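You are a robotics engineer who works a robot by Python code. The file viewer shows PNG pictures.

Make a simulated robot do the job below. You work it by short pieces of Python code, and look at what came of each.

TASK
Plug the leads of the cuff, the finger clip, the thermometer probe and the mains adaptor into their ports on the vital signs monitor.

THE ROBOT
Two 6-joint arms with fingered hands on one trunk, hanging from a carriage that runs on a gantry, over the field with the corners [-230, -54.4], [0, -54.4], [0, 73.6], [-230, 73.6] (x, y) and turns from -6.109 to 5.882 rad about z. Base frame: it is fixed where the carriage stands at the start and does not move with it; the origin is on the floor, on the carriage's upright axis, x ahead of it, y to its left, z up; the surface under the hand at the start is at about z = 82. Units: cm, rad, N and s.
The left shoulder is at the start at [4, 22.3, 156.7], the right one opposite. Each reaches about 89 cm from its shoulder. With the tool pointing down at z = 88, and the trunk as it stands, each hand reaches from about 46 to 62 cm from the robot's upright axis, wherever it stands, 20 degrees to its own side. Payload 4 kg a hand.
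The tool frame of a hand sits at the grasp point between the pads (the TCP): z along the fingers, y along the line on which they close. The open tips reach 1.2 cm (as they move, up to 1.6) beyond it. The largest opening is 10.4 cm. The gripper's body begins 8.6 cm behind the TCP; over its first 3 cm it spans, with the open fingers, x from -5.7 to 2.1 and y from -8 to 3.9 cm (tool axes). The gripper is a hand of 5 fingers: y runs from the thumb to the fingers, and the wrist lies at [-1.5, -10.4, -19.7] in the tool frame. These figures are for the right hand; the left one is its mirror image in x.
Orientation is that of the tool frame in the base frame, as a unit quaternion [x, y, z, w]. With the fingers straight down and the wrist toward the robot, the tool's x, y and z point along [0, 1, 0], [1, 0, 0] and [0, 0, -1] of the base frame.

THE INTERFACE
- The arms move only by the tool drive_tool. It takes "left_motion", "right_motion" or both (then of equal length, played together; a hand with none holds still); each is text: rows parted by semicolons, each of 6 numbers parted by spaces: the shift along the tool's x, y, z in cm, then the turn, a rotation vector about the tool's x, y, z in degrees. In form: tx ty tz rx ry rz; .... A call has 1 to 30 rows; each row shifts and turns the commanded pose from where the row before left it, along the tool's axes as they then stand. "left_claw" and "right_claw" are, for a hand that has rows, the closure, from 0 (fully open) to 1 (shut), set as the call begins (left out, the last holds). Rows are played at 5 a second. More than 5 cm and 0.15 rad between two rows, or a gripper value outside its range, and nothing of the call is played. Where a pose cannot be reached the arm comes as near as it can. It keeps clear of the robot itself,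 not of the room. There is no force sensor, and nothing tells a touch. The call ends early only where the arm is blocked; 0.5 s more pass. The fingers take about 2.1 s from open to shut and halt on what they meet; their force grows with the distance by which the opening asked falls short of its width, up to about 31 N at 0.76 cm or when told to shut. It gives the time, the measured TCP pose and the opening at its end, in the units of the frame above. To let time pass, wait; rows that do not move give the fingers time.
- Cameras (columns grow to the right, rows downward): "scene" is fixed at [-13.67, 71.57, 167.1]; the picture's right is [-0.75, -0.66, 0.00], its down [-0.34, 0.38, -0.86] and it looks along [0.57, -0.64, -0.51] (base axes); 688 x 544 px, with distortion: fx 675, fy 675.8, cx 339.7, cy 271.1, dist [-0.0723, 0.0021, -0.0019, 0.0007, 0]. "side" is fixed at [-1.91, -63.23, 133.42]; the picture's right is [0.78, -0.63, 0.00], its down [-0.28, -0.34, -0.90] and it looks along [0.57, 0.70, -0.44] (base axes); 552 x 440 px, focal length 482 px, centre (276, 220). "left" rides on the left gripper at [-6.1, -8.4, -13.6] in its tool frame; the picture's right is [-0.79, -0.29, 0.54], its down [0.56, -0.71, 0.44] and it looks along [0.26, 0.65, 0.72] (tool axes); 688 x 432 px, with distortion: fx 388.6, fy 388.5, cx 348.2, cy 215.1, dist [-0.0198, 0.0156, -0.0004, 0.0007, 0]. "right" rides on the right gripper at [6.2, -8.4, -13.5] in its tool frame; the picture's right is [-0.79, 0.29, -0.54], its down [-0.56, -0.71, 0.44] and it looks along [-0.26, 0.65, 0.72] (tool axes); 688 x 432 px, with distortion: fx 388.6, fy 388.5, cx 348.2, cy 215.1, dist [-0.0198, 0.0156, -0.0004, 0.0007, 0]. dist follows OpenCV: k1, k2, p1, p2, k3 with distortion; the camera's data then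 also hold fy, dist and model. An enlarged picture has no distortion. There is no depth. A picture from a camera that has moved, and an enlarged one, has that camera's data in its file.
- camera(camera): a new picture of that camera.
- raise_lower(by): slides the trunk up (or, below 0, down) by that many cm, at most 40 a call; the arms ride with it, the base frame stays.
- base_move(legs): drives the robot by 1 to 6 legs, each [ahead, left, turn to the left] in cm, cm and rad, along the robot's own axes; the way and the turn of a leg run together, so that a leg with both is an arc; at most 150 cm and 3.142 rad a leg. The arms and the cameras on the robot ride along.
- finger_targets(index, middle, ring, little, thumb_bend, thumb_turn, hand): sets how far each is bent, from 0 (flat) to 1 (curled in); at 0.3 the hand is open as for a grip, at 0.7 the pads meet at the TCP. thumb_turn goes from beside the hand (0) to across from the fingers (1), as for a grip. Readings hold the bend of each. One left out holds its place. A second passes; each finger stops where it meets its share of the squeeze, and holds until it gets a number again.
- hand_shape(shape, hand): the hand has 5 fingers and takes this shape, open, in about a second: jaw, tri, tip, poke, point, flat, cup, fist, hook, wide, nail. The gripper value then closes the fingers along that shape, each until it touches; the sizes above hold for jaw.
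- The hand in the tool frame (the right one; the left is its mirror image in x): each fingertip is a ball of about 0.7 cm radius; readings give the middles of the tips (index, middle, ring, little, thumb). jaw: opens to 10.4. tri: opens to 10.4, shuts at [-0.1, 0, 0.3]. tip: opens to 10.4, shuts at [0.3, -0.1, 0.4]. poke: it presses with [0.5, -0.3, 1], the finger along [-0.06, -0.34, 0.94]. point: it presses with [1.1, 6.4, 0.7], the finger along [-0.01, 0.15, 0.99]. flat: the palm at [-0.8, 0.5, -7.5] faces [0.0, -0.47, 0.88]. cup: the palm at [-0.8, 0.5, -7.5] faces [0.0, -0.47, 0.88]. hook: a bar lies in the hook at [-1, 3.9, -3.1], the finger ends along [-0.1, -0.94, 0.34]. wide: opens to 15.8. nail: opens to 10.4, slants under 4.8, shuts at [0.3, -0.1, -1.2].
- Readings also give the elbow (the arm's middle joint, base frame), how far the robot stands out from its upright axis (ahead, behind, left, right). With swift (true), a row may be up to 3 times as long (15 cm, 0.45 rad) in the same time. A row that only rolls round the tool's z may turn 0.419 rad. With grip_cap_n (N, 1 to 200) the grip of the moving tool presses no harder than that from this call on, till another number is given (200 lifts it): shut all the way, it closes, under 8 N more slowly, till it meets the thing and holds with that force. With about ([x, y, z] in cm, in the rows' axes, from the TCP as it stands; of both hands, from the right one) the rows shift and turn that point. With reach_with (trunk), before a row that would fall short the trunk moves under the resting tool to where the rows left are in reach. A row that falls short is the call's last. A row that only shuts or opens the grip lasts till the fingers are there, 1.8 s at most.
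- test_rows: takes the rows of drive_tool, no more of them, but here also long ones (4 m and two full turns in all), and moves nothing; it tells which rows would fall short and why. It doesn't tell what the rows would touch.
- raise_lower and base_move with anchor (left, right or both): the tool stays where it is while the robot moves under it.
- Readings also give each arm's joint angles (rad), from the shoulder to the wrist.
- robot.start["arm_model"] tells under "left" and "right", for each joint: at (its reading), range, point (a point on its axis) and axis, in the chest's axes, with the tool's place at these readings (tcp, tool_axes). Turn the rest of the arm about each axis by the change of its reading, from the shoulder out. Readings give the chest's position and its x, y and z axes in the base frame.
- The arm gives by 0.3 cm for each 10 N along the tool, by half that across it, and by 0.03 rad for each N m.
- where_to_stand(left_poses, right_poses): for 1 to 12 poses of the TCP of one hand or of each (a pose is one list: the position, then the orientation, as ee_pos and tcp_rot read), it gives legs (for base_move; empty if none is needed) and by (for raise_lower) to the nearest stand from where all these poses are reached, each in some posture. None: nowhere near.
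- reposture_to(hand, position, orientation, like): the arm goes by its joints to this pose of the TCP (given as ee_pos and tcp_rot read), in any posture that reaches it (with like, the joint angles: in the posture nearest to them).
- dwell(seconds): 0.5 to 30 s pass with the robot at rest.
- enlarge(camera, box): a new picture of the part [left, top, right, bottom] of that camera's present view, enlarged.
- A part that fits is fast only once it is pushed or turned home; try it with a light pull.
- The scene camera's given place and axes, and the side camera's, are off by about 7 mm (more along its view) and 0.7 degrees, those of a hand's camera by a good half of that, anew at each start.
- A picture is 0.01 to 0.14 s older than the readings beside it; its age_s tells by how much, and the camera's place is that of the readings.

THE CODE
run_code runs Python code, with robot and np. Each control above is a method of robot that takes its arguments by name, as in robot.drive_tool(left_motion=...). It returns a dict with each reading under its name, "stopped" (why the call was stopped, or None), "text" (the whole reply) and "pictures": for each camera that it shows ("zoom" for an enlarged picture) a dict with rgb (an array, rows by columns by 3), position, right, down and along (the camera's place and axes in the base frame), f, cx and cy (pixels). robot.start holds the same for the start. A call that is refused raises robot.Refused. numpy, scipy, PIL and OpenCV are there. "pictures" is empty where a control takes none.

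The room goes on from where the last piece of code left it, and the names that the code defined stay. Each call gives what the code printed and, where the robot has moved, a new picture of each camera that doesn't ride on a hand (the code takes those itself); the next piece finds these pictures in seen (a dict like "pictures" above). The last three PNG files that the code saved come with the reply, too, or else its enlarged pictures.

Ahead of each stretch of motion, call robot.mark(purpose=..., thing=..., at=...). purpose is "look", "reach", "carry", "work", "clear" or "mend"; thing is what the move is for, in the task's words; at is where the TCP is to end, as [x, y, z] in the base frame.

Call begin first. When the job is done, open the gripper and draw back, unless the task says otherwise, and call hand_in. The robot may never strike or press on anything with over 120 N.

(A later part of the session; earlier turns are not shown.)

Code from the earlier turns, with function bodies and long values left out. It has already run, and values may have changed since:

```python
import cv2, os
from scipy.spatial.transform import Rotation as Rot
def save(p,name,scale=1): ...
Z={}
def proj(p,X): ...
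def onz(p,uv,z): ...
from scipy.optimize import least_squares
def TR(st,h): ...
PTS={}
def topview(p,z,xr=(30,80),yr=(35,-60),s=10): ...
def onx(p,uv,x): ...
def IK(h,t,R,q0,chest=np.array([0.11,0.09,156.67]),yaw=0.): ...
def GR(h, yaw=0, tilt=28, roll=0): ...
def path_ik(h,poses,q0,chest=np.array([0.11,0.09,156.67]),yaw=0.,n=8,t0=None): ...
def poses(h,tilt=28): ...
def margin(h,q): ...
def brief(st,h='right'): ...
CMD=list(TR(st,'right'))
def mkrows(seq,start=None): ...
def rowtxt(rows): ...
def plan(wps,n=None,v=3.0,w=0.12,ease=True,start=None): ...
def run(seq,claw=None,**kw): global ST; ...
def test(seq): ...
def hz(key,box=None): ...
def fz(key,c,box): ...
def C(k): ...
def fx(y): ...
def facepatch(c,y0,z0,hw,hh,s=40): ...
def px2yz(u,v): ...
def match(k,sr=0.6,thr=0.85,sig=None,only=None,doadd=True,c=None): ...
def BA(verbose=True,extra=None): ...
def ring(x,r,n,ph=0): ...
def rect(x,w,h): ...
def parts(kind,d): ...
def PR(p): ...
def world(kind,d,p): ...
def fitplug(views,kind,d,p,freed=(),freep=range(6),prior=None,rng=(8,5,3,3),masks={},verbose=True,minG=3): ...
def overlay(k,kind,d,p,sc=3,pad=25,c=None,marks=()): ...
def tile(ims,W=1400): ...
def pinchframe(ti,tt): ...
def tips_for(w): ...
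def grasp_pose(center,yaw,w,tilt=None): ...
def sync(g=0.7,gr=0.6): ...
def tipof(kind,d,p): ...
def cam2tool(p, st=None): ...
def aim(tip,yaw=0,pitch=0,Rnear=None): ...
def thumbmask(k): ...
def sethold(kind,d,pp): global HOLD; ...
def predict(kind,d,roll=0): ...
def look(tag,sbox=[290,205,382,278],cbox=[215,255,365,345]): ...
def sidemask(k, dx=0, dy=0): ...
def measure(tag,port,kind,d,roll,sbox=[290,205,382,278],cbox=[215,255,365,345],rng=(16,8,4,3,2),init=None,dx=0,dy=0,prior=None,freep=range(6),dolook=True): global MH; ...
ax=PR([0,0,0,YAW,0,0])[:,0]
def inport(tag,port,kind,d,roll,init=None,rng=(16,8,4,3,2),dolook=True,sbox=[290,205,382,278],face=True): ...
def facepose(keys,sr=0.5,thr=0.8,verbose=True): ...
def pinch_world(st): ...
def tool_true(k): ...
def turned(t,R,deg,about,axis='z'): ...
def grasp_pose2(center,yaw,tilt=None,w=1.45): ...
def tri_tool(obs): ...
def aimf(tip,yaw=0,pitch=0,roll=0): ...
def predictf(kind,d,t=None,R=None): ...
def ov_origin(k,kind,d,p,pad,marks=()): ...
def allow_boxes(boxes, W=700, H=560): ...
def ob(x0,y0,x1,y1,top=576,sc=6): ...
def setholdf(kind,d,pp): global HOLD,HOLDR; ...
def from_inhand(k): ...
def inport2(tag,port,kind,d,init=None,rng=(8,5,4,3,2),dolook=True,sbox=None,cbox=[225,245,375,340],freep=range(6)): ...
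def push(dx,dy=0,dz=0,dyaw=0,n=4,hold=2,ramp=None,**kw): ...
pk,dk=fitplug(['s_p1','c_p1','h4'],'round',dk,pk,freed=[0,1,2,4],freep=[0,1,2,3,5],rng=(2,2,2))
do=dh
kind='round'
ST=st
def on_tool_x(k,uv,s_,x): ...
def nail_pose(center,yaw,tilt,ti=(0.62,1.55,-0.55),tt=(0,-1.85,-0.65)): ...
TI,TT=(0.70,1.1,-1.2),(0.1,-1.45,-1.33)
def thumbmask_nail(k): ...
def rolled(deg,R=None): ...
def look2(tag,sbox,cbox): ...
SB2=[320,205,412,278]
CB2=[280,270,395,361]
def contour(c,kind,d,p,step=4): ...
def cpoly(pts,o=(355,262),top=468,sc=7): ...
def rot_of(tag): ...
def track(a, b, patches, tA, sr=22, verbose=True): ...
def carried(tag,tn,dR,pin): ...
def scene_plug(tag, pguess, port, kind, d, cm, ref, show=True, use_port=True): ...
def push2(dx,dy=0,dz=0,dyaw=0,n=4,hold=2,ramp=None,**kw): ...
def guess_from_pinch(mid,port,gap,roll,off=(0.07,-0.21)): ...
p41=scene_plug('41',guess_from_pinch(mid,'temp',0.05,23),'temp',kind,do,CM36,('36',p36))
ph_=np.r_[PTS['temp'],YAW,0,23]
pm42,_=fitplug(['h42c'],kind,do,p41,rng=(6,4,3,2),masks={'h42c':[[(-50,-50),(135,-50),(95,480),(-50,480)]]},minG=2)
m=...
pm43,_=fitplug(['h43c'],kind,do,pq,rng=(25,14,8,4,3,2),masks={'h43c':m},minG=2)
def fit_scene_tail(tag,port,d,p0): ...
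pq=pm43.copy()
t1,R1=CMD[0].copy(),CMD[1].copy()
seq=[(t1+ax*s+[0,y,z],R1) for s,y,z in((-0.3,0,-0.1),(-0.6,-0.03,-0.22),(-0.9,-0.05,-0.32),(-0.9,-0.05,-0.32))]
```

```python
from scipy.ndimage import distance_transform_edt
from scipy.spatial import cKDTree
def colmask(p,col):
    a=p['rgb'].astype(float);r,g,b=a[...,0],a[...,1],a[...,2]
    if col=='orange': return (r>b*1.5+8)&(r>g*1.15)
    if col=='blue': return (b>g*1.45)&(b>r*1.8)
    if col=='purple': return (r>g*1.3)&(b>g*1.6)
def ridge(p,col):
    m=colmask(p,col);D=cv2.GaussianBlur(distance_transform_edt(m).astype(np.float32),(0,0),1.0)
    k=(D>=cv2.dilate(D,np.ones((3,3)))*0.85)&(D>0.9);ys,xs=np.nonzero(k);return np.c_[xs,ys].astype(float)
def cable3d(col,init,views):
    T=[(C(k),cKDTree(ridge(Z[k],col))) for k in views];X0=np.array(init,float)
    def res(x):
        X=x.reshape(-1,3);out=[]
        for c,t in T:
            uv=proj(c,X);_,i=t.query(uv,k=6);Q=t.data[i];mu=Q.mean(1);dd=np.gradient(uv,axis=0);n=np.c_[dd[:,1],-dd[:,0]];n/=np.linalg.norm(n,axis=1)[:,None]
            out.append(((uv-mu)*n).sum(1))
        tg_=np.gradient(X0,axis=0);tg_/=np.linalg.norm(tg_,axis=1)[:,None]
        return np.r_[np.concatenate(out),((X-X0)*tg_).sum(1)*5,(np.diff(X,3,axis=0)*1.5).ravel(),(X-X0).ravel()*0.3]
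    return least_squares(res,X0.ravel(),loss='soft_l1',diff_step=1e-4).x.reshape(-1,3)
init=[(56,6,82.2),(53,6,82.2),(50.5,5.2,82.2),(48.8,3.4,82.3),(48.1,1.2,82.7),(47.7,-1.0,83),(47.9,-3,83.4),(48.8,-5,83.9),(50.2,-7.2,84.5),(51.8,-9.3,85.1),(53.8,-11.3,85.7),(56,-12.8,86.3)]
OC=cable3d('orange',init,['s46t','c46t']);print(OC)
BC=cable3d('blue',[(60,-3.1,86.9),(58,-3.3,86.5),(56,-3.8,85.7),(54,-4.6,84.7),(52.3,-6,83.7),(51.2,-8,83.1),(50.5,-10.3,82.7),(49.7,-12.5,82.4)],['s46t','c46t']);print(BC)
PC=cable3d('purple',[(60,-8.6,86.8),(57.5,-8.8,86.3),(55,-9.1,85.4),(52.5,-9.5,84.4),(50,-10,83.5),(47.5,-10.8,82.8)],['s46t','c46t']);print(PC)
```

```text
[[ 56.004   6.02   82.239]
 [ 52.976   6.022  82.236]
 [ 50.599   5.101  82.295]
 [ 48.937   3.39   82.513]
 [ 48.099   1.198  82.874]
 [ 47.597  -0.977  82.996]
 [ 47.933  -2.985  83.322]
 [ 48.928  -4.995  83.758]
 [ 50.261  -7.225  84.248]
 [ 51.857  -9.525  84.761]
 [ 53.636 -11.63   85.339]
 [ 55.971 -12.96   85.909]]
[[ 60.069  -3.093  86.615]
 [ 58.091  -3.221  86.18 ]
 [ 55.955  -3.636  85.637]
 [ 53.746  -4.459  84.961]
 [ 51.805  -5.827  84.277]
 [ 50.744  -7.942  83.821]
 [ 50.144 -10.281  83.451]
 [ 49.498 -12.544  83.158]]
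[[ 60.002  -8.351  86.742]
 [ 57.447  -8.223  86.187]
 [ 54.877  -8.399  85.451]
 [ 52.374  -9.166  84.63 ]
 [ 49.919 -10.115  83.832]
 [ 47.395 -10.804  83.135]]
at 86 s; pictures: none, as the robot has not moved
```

```python
import types
names=[k for k,v in globals().items() if isinstance(v,types.FunctionType)]
ps=robot.camera(camera='scene')['pictures']['scene']; pd=robot.camera(camera='side')['pictures']['side']
from PIL import Image
Image.fromarray(ps['rgb']).resize((1376,1088),Image.LANCZOS).save('a_scene.png')
Image.fromarray(pd['rgb']).resize((1380,1100),Image.LANCZOS).save('a_side.png')
hz('h60'); 
Image.fromarray(Z['h60']['rgb']).resize((1376,864),Image.LANCZOS).save('a_hand.png')
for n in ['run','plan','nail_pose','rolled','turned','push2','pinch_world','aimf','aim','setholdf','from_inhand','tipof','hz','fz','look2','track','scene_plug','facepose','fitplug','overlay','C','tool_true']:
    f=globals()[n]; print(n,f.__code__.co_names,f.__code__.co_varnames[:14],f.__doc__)
```

```text
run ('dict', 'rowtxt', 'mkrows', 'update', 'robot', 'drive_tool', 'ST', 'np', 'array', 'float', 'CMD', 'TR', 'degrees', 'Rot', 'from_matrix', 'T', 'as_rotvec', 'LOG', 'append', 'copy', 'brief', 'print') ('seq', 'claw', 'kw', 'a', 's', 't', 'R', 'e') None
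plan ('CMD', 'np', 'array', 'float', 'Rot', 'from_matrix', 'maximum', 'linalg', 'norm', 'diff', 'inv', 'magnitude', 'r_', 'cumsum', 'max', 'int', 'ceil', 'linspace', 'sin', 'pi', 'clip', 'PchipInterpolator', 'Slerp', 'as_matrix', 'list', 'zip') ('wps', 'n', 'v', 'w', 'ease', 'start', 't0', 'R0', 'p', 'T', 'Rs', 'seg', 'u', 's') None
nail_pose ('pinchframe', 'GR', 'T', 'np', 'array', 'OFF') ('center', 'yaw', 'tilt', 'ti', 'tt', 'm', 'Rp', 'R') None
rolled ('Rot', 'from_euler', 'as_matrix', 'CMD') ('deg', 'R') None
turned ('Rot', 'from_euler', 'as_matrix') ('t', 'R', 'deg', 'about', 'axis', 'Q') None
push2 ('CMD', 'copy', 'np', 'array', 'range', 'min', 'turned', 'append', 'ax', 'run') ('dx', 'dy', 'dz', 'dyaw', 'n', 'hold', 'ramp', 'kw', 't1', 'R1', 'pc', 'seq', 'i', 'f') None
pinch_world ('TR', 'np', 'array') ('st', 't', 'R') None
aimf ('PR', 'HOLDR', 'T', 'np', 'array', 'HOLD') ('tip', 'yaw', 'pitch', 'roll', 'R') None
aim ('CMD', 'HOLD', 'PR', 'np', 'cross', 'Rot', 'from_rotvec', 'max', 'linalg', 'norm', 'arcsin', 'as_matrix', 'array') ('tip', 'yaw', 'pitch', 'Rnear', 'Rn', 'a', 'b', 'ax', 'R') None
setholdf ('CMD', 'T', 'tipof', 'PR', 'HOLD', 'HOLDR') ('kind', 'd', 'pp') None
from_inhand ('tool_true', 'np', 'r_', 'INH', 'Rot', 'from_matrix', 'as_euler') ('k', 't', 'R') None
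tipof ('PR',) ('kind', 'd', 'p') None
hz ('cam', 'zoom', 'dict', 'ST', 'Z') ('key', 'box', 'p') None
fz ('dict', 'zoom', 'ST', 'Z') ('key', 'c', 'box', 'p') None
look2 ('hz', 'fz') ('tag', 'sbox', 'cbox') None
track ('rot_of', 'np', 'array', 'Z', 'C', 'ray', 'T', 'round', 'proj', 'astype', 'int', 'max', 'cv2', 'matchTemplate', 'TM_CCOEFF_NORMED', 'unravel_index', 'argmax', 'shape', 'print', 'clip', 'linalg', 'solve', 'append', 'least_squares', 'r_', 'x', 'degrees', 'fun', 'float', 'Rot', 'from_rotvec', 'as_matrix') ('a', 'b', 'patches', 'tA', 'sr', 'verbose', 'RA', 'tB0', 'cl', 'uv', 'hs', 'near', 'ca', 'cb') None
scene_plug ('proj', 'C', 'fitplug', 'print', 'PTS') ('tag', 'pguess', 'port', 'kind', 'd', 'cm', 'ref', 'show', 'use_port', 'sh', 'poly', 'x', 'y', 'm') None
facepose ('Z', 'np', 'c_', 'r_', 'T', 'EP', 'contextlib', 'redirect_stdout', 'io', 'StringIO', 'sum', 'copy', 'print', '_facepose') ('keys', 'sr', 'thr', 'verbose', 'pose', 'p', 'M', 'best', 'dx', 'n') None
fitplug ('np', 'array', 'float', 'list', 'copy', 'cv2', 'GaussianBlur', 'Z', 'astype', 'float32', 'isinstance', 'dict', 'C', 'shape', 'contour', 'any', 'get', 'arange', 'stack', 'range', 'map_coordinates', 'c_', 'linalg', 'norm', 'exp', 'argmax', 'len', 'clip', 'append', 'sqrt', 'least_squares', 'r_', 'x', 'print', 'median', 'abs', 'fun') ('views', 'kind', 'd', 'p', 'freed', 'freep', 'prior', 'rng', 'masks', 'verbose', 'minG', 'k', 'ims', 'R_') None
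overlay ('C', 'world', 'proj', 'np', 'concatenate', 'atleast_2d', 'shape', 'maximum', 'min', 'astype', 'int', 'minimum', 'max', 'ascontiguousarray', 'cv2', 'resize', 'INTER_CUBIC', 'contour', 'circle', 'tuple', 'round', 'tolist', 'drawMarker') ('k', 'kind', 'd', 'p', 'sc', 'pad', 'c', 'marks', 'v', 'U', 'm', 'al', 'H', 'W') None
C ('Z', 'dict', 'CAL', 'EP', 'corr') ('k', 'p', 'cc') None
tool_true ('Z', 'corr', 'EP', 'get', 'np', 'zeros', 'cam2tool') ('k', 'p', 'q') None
at 86 s; pictures: a_scene.png, a_side.png, a_hand.png
```

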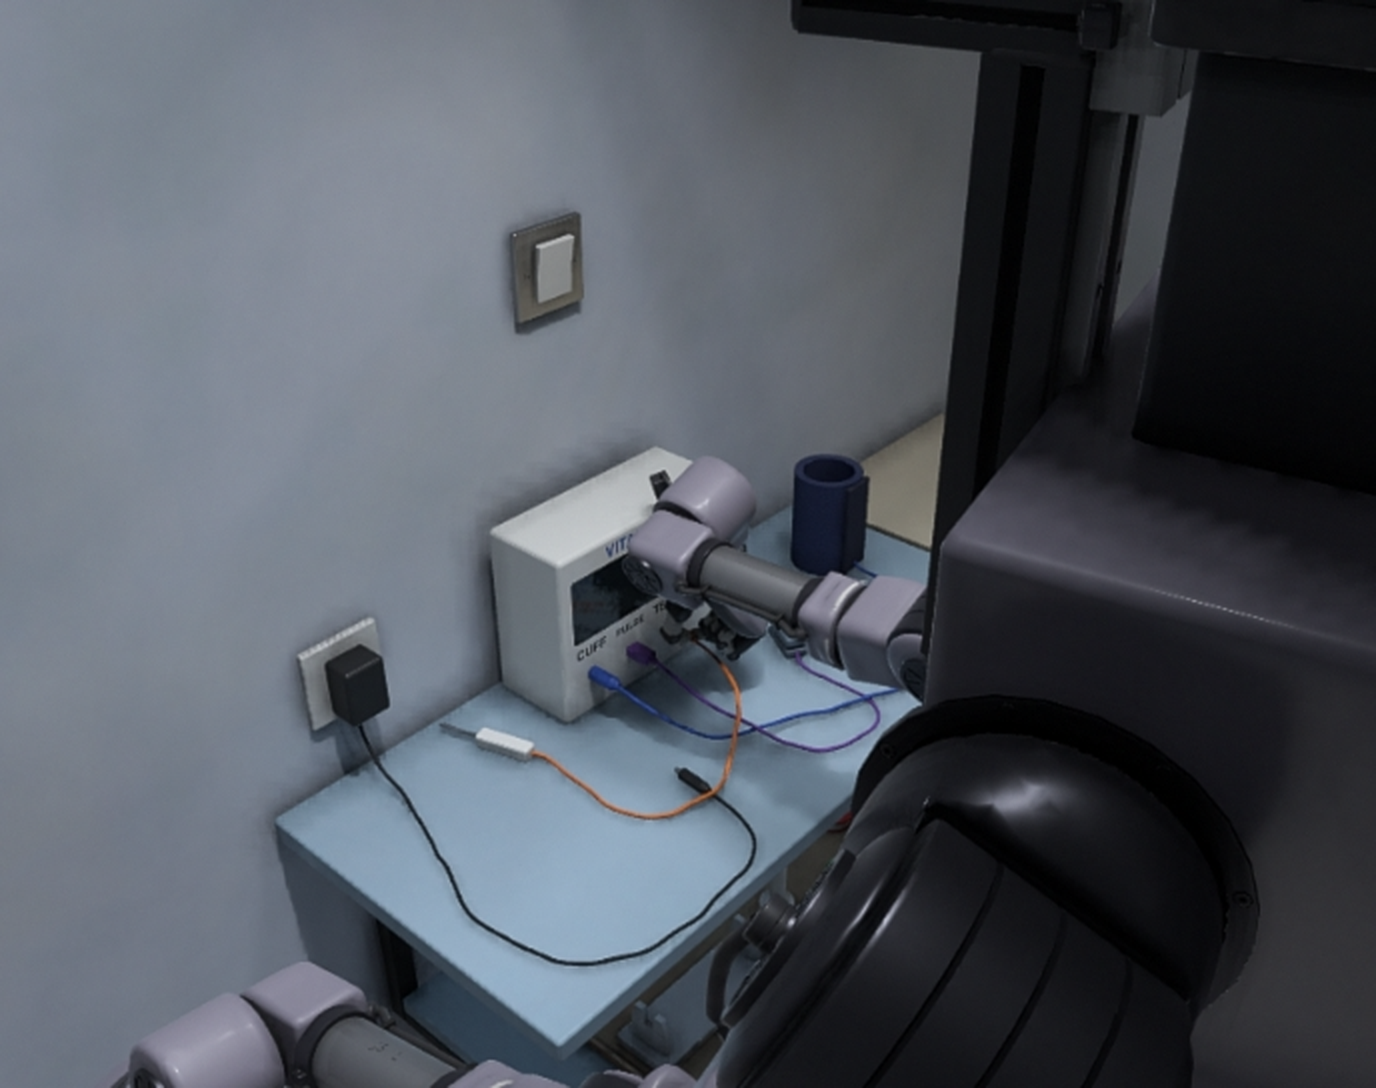

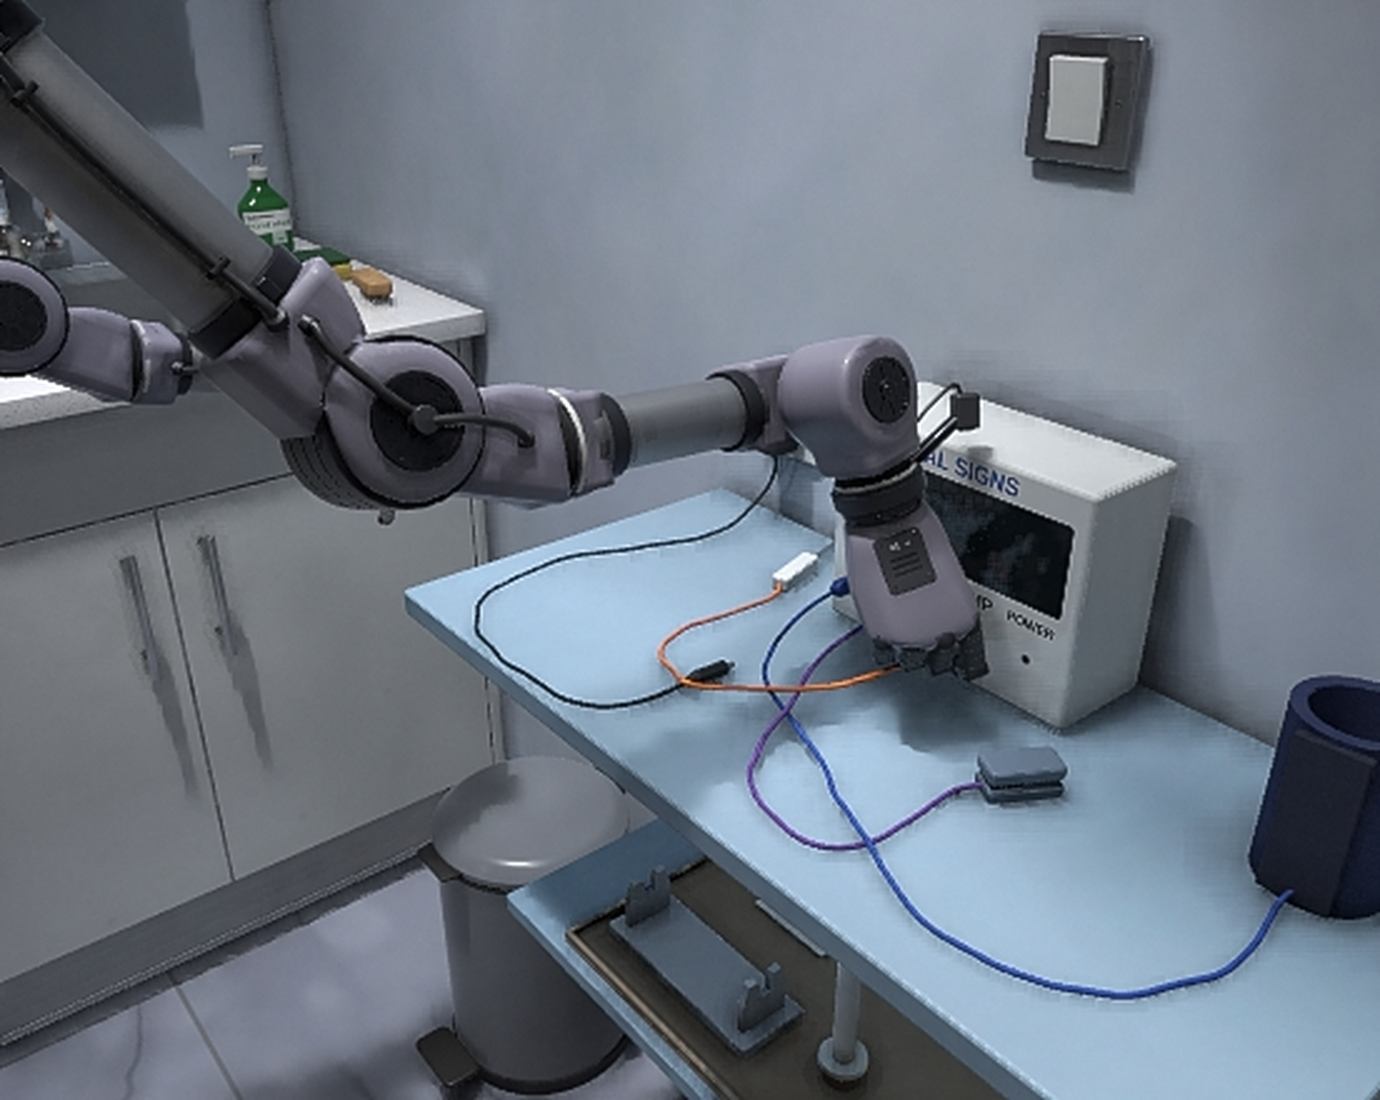

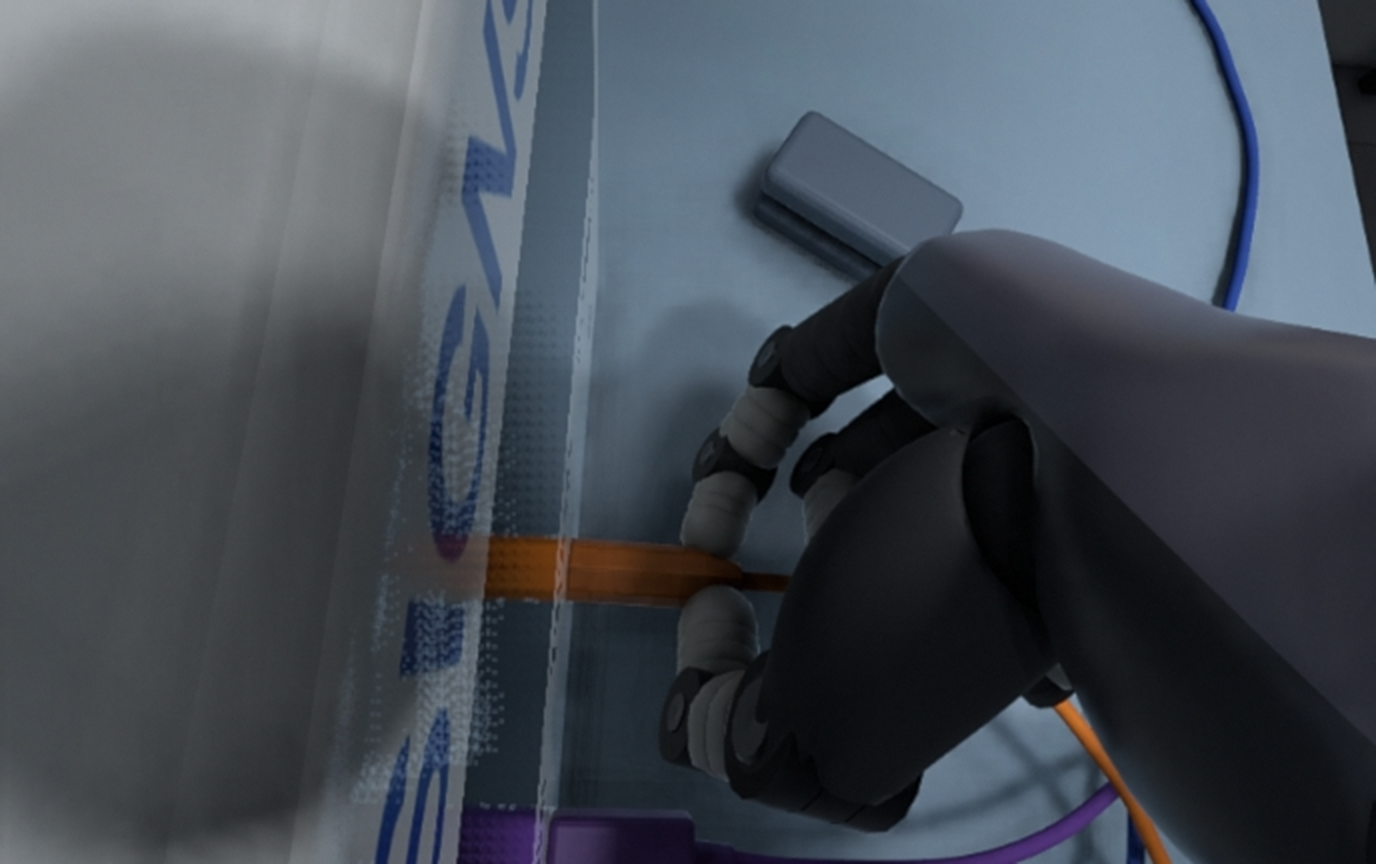

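```python
print(pk,dk)
axk=PR(pk)[:,0] if np.ndim(PR(pk))==2 else None
print(axk)
ctr_g=np.array(pk[:3])-2.6*axk; ctr_g[2]=82.78
pre=ctr_g-3.3*axk; pre[2]=86.3
tp,Rp_=nail_pose(pre,pk[3],20,TI,TT)
print(tp,Rp_)
t0,R0=CMD[0].copy(),CMD[1].copy()
w1=(t0-3.2*R0[:,2],R0)
from scipy.spatial.transform import Slerp
sl=Slerp([0,1],Rot.from_matrix([R0,Rp_]))
w2=(np.array([53.5,-8.5,90.5]),sl(0.55).as_matrix())
w3=(tp+np.array([0.6,-0.8,1.8]),sl(0.97).as_matrix())
seq=[(t0,R0)]*2+plan([w1,w2,w3,(tp,Rp_)],n=13)
for t,R in seq:
    c=t+R@np.array([6.2,-8.4,-13.5]); p=t+R@np.array([0.35,-0.2,-1.25])
    print(np.round(t,2),'cam',np.round(c,1),'pinch',np.round(p,2))
print(test(seq))
```

```text
[51.752 -1.253 82.667 -4.445  0.    -1.555] [1.167 2.814 0.842 0.55  0.902 0.55  0.16 ]
[ 0.997 -0.077  0.   ]
[45.856 -0.969 85.07 ] [[ 0.89  -0.306  0.337]
 [-0.299 -0.951 -0.076]
 [ 0.344 -0.033 -0.939]]
[ 62.32 -13.82  85.95] cam [ 64.3 -12.8 102.9] pinch [ 62.13 -14.13  87.21]
[ 62.32 -13.82  85.95] cam [ 64.3 -12.8 102.9] pinch [ 62.13 -14.13  87.21]
[ 61.74 -14.39  87.5 ] cam [ 63.7 -13.4 104.4] pinch [ 61.55 -14.69  88.76]
[ 60.98 -14.64  88.67] cam [ 63.  -13.7 105.6] pinch [ 60.8  -14.94  89.93]
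[ 59.91 -14.32  89.24] cam [ 62.1 -12.7 106.1] pinch [ 59.74 -14.58  90.51]
[ 58.42 -13.24  89.77] cam [ 60.8 -10.9 106.5] pinch [ 58.27 -13.44  91.05]
[ 56.59 -11.53  90.2 ] cam [ 59.1  -8.4 106.8] pinch [ 56.45 -11.67  91.49]
[54.63 -9.57 90.45] cam [ 57.4  -5.6 106.8] pinch [54.51 -9.65 91.76]
[52.8  -7.88 90.46] cam [ 55.8  -3.2 106.6] pinch [52.7  -7.9  91.77]
[50.96 -6.22 90.02] cam [ 54.1  -0.9 105.9] pinch [50.87 -6.19 91.33]
[49.26 -4.65 89.25] cam [ 52.5   1.2 105. ] pinch [49.18 -4.58 90.56]
[47.88 -3.31 88.35] cam [ 51.2   3.  103.8] pinch [47.82 -3.2  89.65]
[46.89 -2.28 87.43] cam [ 50.3   4.5 102.7] pinch [46.84 -2.13 88.73]
[46.26 -1.52 86.48] cam [ 49.8   5.5 101.6] pinch [46.21 -1.35 87.78]
[45.86 -0.97 85.07] cam [ 49.4   6.2 100.1] pinch [45.81 -0.79 86.37]
every row is in reach
right fingertips at the last pose, as now bent (base frame): [[45.8, -1.7, 86.3], [43.0, 0.0, 90.2], [41.3, 0.7, 90.2], [39.9, 1.5, 90.1], [45.7, 0.3, 86.2]]
None
at 86 s; pictures: scene, side
```

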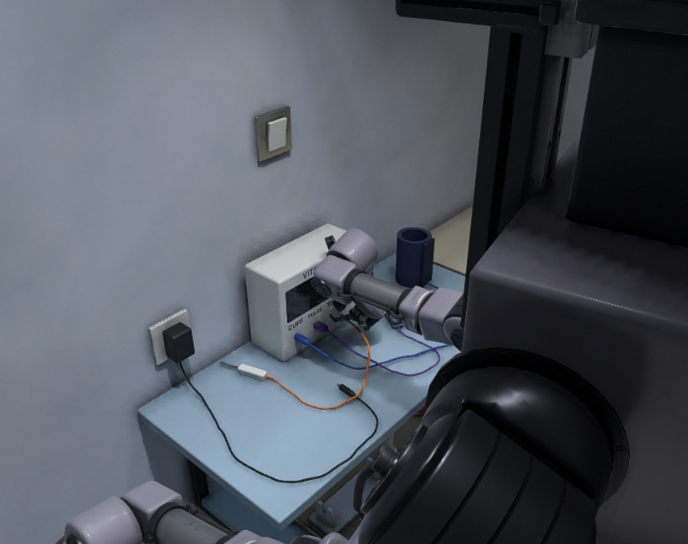

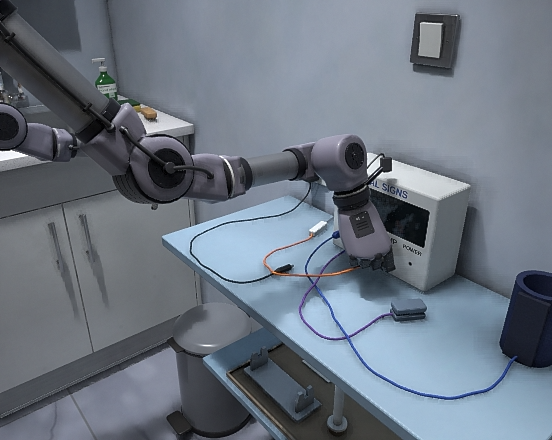

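```python
robot.mark(purpose='clear',thing="the thermometer probe's plug",at=[round(float(x),1) for x in w1[0]])
run([(t0,R0)]*3+plan([w1],n=3),claw=0.79)
robot.mark(purpose='reach',thing="the mains adaptor's plug",at=[round(float(x),1) for x in tp])
run(plan([w2,w3,(tp,Rp_)],n=11))
hz('h61'); save(Z['h61'],'a_hand.png',2)
fz('c61','scene',[270,300,400,420]); save(Z['c61'],'a_scene.png',1)
fz('s61','side',[240,200,420,330]); save(Z['s61'],'a_side.png',1)
print(ST['right_fingertips'],ST['right_grip_width'])
```

```text
t 88.0 stopped None pos [60.83, -14.7, 88.57] q [0.944, -0.2, 0.192, -0.177] w 2.27 tips [0.66, 1.73, -1.13] [-0.03, -1.9, -1.37] bend [0.72, 0.93, 0.95, 0.96, 0.5, 1.0] j [0.4, 0.417, 0.0, 1.182, 0.058, -1.461, 2.138] chest [-2.75, 27.39, 136.87]
  read-cmd [-0.093 -0.06  -0.141] [0.072 0.067 0.145]
t 90.7 stopped None pos [45.82, -1.0, 84.79] q [0.973, -0.154, 0.173, 0.01] w 2.27 tips [0.66, 1.73, -1.13] [-0.03, -1.9, -1.37] bend [0.72, 0.93, 0.95, 0.96, 0.5, 1.0] j [0.052, -0.059, 0.0, 1.504, -0.749, -1.606, 2.196] chest [-2.75, 27.41, 136.88]
  read-cmd [-0.036 -0.031 -0.28 ] [0.119 0.219 0.211]
[[0.66, 1.73, -1.13], [-1.08, -0.44, -4.79], [-2.59, -0.7, -5.62], [-4.21, -0.93, -6.17], [-0.03, -1.9, -1.37]] 2.27
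at 91 s; pictures: scene, side, a_hand.png, a_scene.png, a_side.png
```

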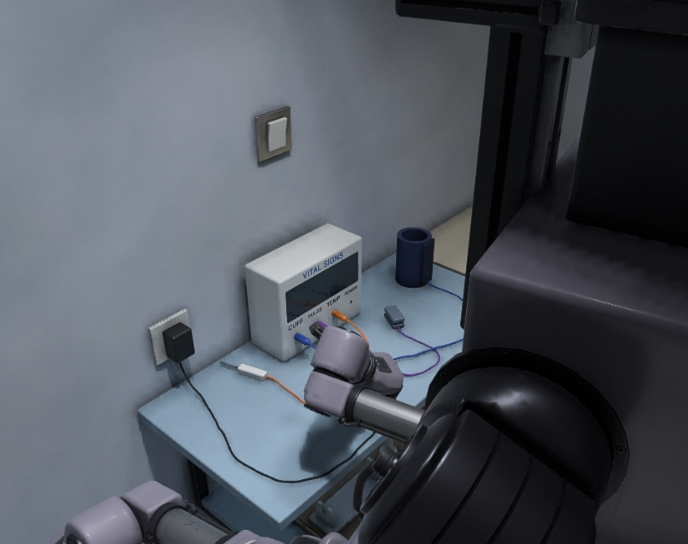

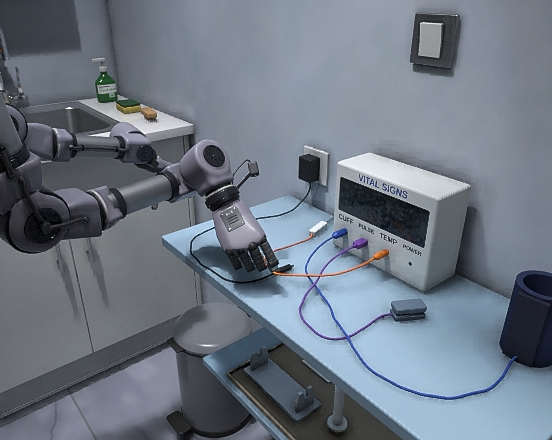

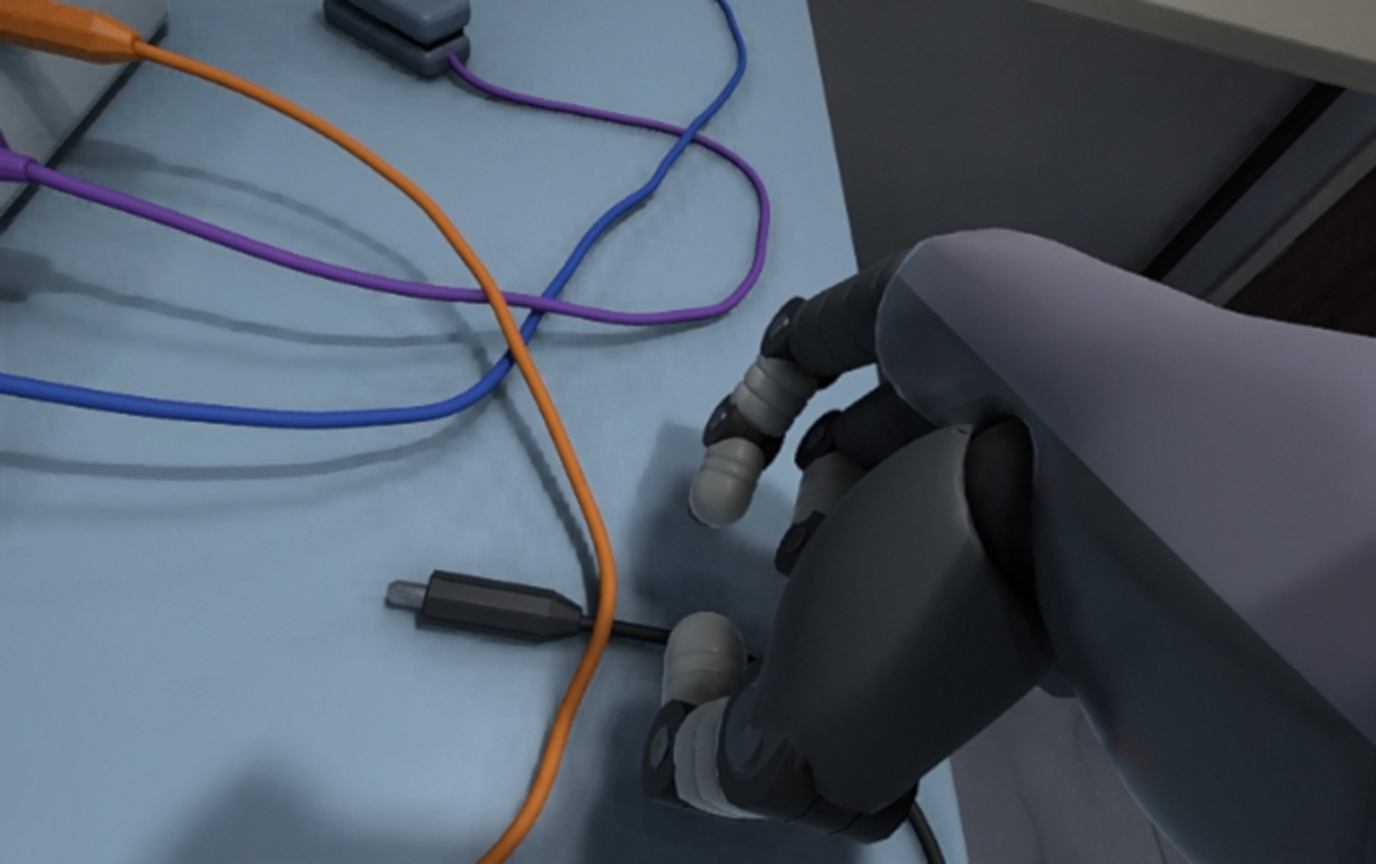

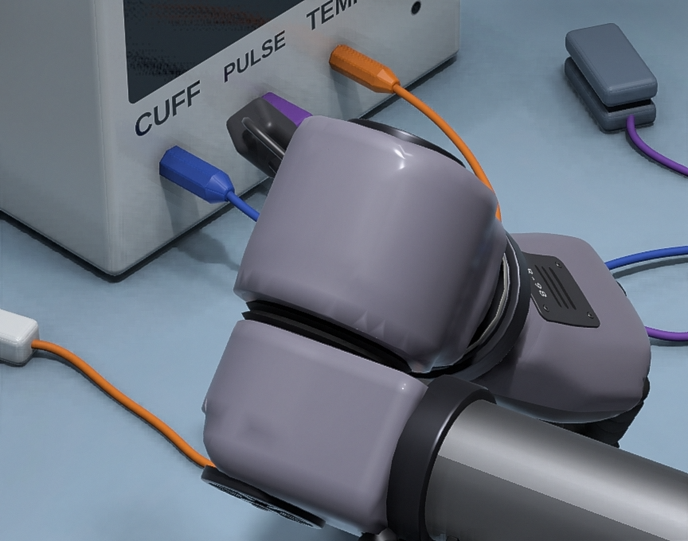

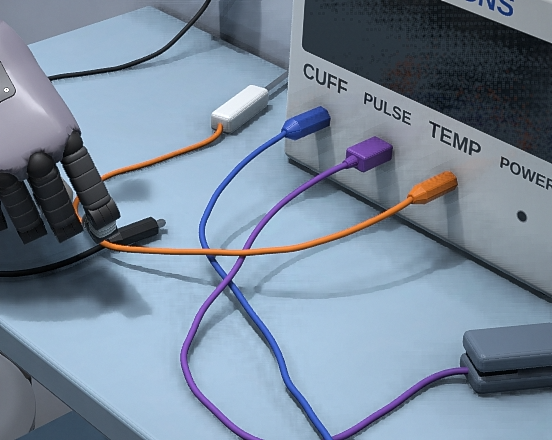

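```python
hz('z61',[170,240,370,366])
res=fitplug(['z61'],'round',np.array(dk),np.array(pk),freed=(),freep=[0,1,3],rng=(14,8,5,3))
print(res)
```

```text
pose [51.579 -1.09  82.667 -4.476  0.    -1.555] dims [1.167 2.814 0.842 0.55  0.902 0.55  0.16 ] med res 0.69 [('z61', 201)]
(array([51.579, -1.09 , 82.667, -4.476,  0.   , -1.555]), array([1.167, 2.814, 0.842, 0.55 , 0.902, 0.55 , 0.16 ]))
at 91 s; pictures: 345_zoom.png
```

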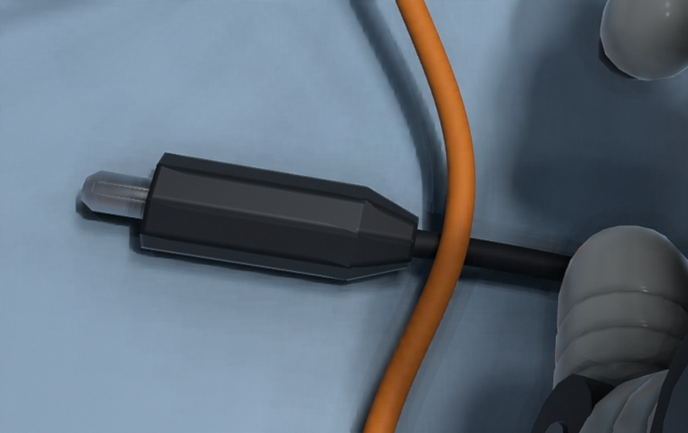

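```python
p61=res[0]
im=overlay('z61','round',np.array(dk),p61,sc=3,pad=40)
Image.fromarray(im).save('a_hand.png')
c=C('z61')
# body corner points read off the picture, put on the plug's mid height
for uv in [(165,153),(141,248),(369,186),(347,281),(417,218),(411,258),(82,190),(455,250),(560,268)]:
    print(uv,np.round(onz(c,uv,82.667),2))
print('orange at crossing',onz(c,(455,250),83.0))
ch_=C('h61')
for uv,z in [((595,530),83.4),((607,580),83.2),((601,632),83.0),((575,700),82.9),((545,780),82.6),((560,440),83.7)]:
    print(np.round(onz(ch_,(uv[0]/2,uv[1]/2),z),2))
print(pinch_world(ST), tool_true('h61')[0])
```

```text
(165, 153) [51.55 -1.78 82.67]
(141, 248) [51.59 -0.4  82.67]
(369, 186) [48.73 -1.59 82.67]
(347, 281) [48.88 -0.19 82.67]
(417, 218) [48.02 -1.18 82.67]
(411, 258) [48.05 -0.59 82.67]
(82, 190) [52.5  -1.13 82.67]
(455, 250) [47.45 -0.76 82.67]
(560, 268) [45.95 -0.63 82.67]
orange at crossing [47.488 -0.621 83.   ]
[47.92 -2.91 83.4 ]
[47.52 -1.7  83.2 ]
[47.55 -0.48 83.  ]
[48.01  1.09 82.9 ]
[48.47  2.71 82.6 ]
[49.04 -5.23 83.7 ]
(array([45.508, -2.761, 86.018]), array([45.912,  0.918, 86.132])) [45.754 -0.927 84.686]
at 91 s; pictures: a_hand.png
```

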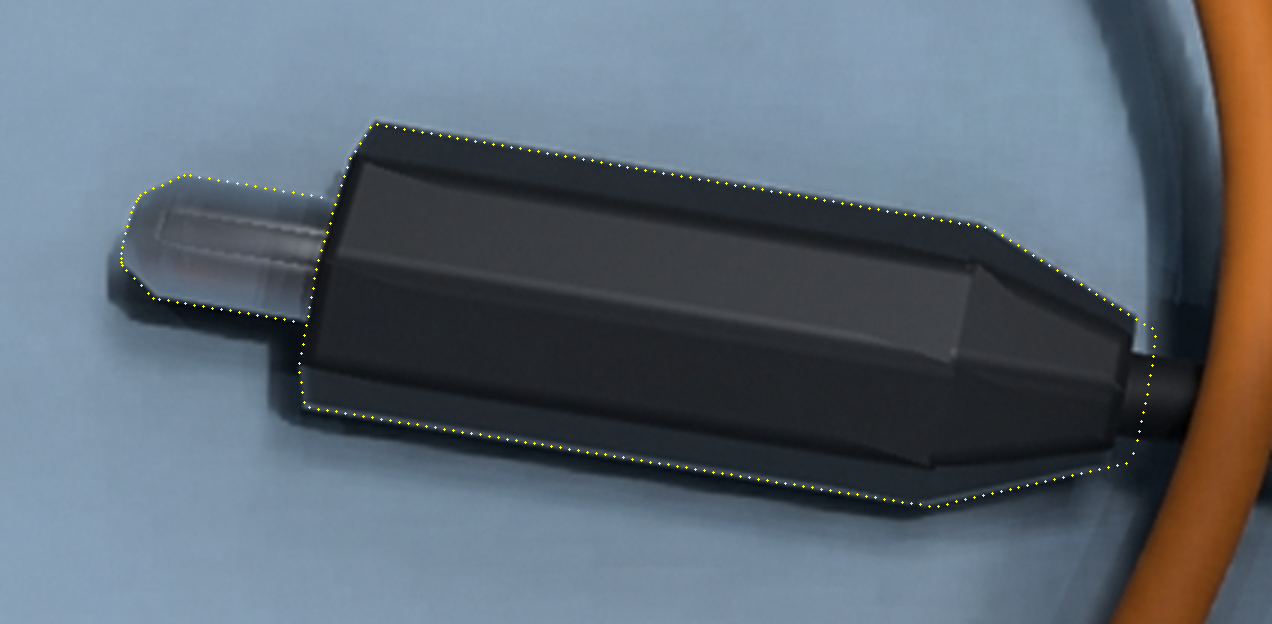

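```python
r=robot.camera(camera='right'); print(r.get('right_ee_pos'),r.get('right_tcp_rot'))
axk=PR(p61)[:,0]
tt_,Rt_=tool_true('h61')
e=tt_-CMD[0]; print('true-cmd',e, np.degrees(Rot.from_matrix(Rt_@CMD[1].T).as_rotvec()))
mid=np.array([0.33,-0.17,-1.25])   # between the open and the closed middle of the pinch
Rg=CMD[1].copy()
eo=np.array([-0.03,0.04,-0.25])
def pin_cmd(c): return (np.array(c)-Rg@mid-eo,Rg)
cg=p61[:3]-2.62*axk; cg[2]=82.86
a=cg-3.15*axk; a[2]=83.9
b=cg-2.5*axk; b[2]=82.95
c_=cg-1.5*axk; c_[2]=82.87
seq=plan([pin_cmd(a),pin_cmd(b),pin_cmd(c_),pin_cmd(cg)],n=10)
for t,R in seq: print(np.round(t+R@mid+eo,2))
test(seq)
```

```text
None None
true-cmd [-0.102  0.042 -0.383] [0.082 0.351 0.191]
[45.75 -0.72 85.62]
[45.76 -0.68 85.1 ]
[45.79 -0.65 84.53]
[45.83 -0.64 83.91]
[46.15 -0.66 83.18]
[46.72 -0.71 82.91]
[47.43 -0.77 82.87]
[48.02 -0.81 82.86]
[48.52 -0.85 82.86]
[48.97 -0.89 82.86]
every row is in reach
right fingertips at the last pose, as now bent (base frame): [[48.7, -2.8, 83.0], [46.6, 0.0, 85.9], [45.0, 0.8, 86.1], [43.5, 1.5, 86.1], [49.2, 0.8, 83.0]]
at 91 s; pictures: scene, side
```

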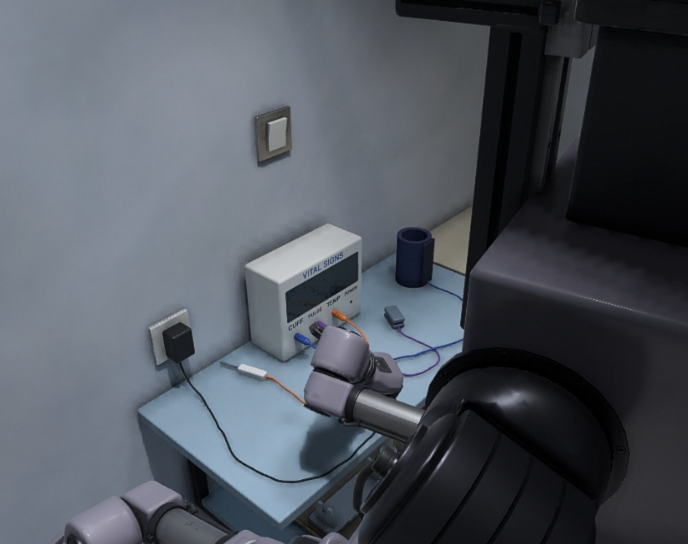

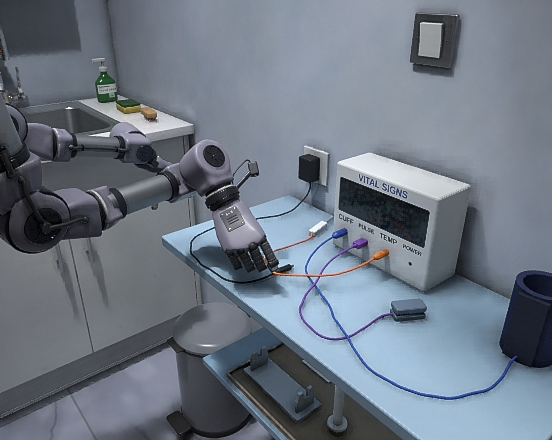

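```python
robot.mark(purpose='reach',thing="the mains adaptor's plug",at=[round(float(x),1) for x in seq[-1][0]])
run(seq)
hz('h62'); save(Z['h62'],'a_hand.png',2)
hz('z62',[240,200,440,326])
fz('s62','side',[250,235,330,299]); save(Z['s62'],'a_side.png',1)
save(Z['z62'],'a_zoom.png',1.5)
print(pinch_world(ST)); print(tool_true('h62')[0]-CMD[0])
```

```text
t 93.0 stopped None pos [48.95, -1.06, 81.71] q [0.973, -0.154, 0.173, 0.01] w 2.27 tips [0.66, 1.73, -1.13] [-0.03, -1.9, -1.37] bend [0.72, 0.93, 0.95, 0.96, 0.5, 1.0] j [0.15, -0.035, 0.0, 1.288, -0.724, -1.518, 2.276] chest [-2.74, 27.41, 136.87]
  read-cmd [-0.122  0.023 -0.108] [0.119 0.219 0.211]
(array([48.638, -2.821, 82.938]), array([49.042,  0.858, 83.052]))
[-0.124 -0.023 -0.072]
at 93 s; pictures: scene, side, a_hand.png, a_side.png, a_zoom.png
```

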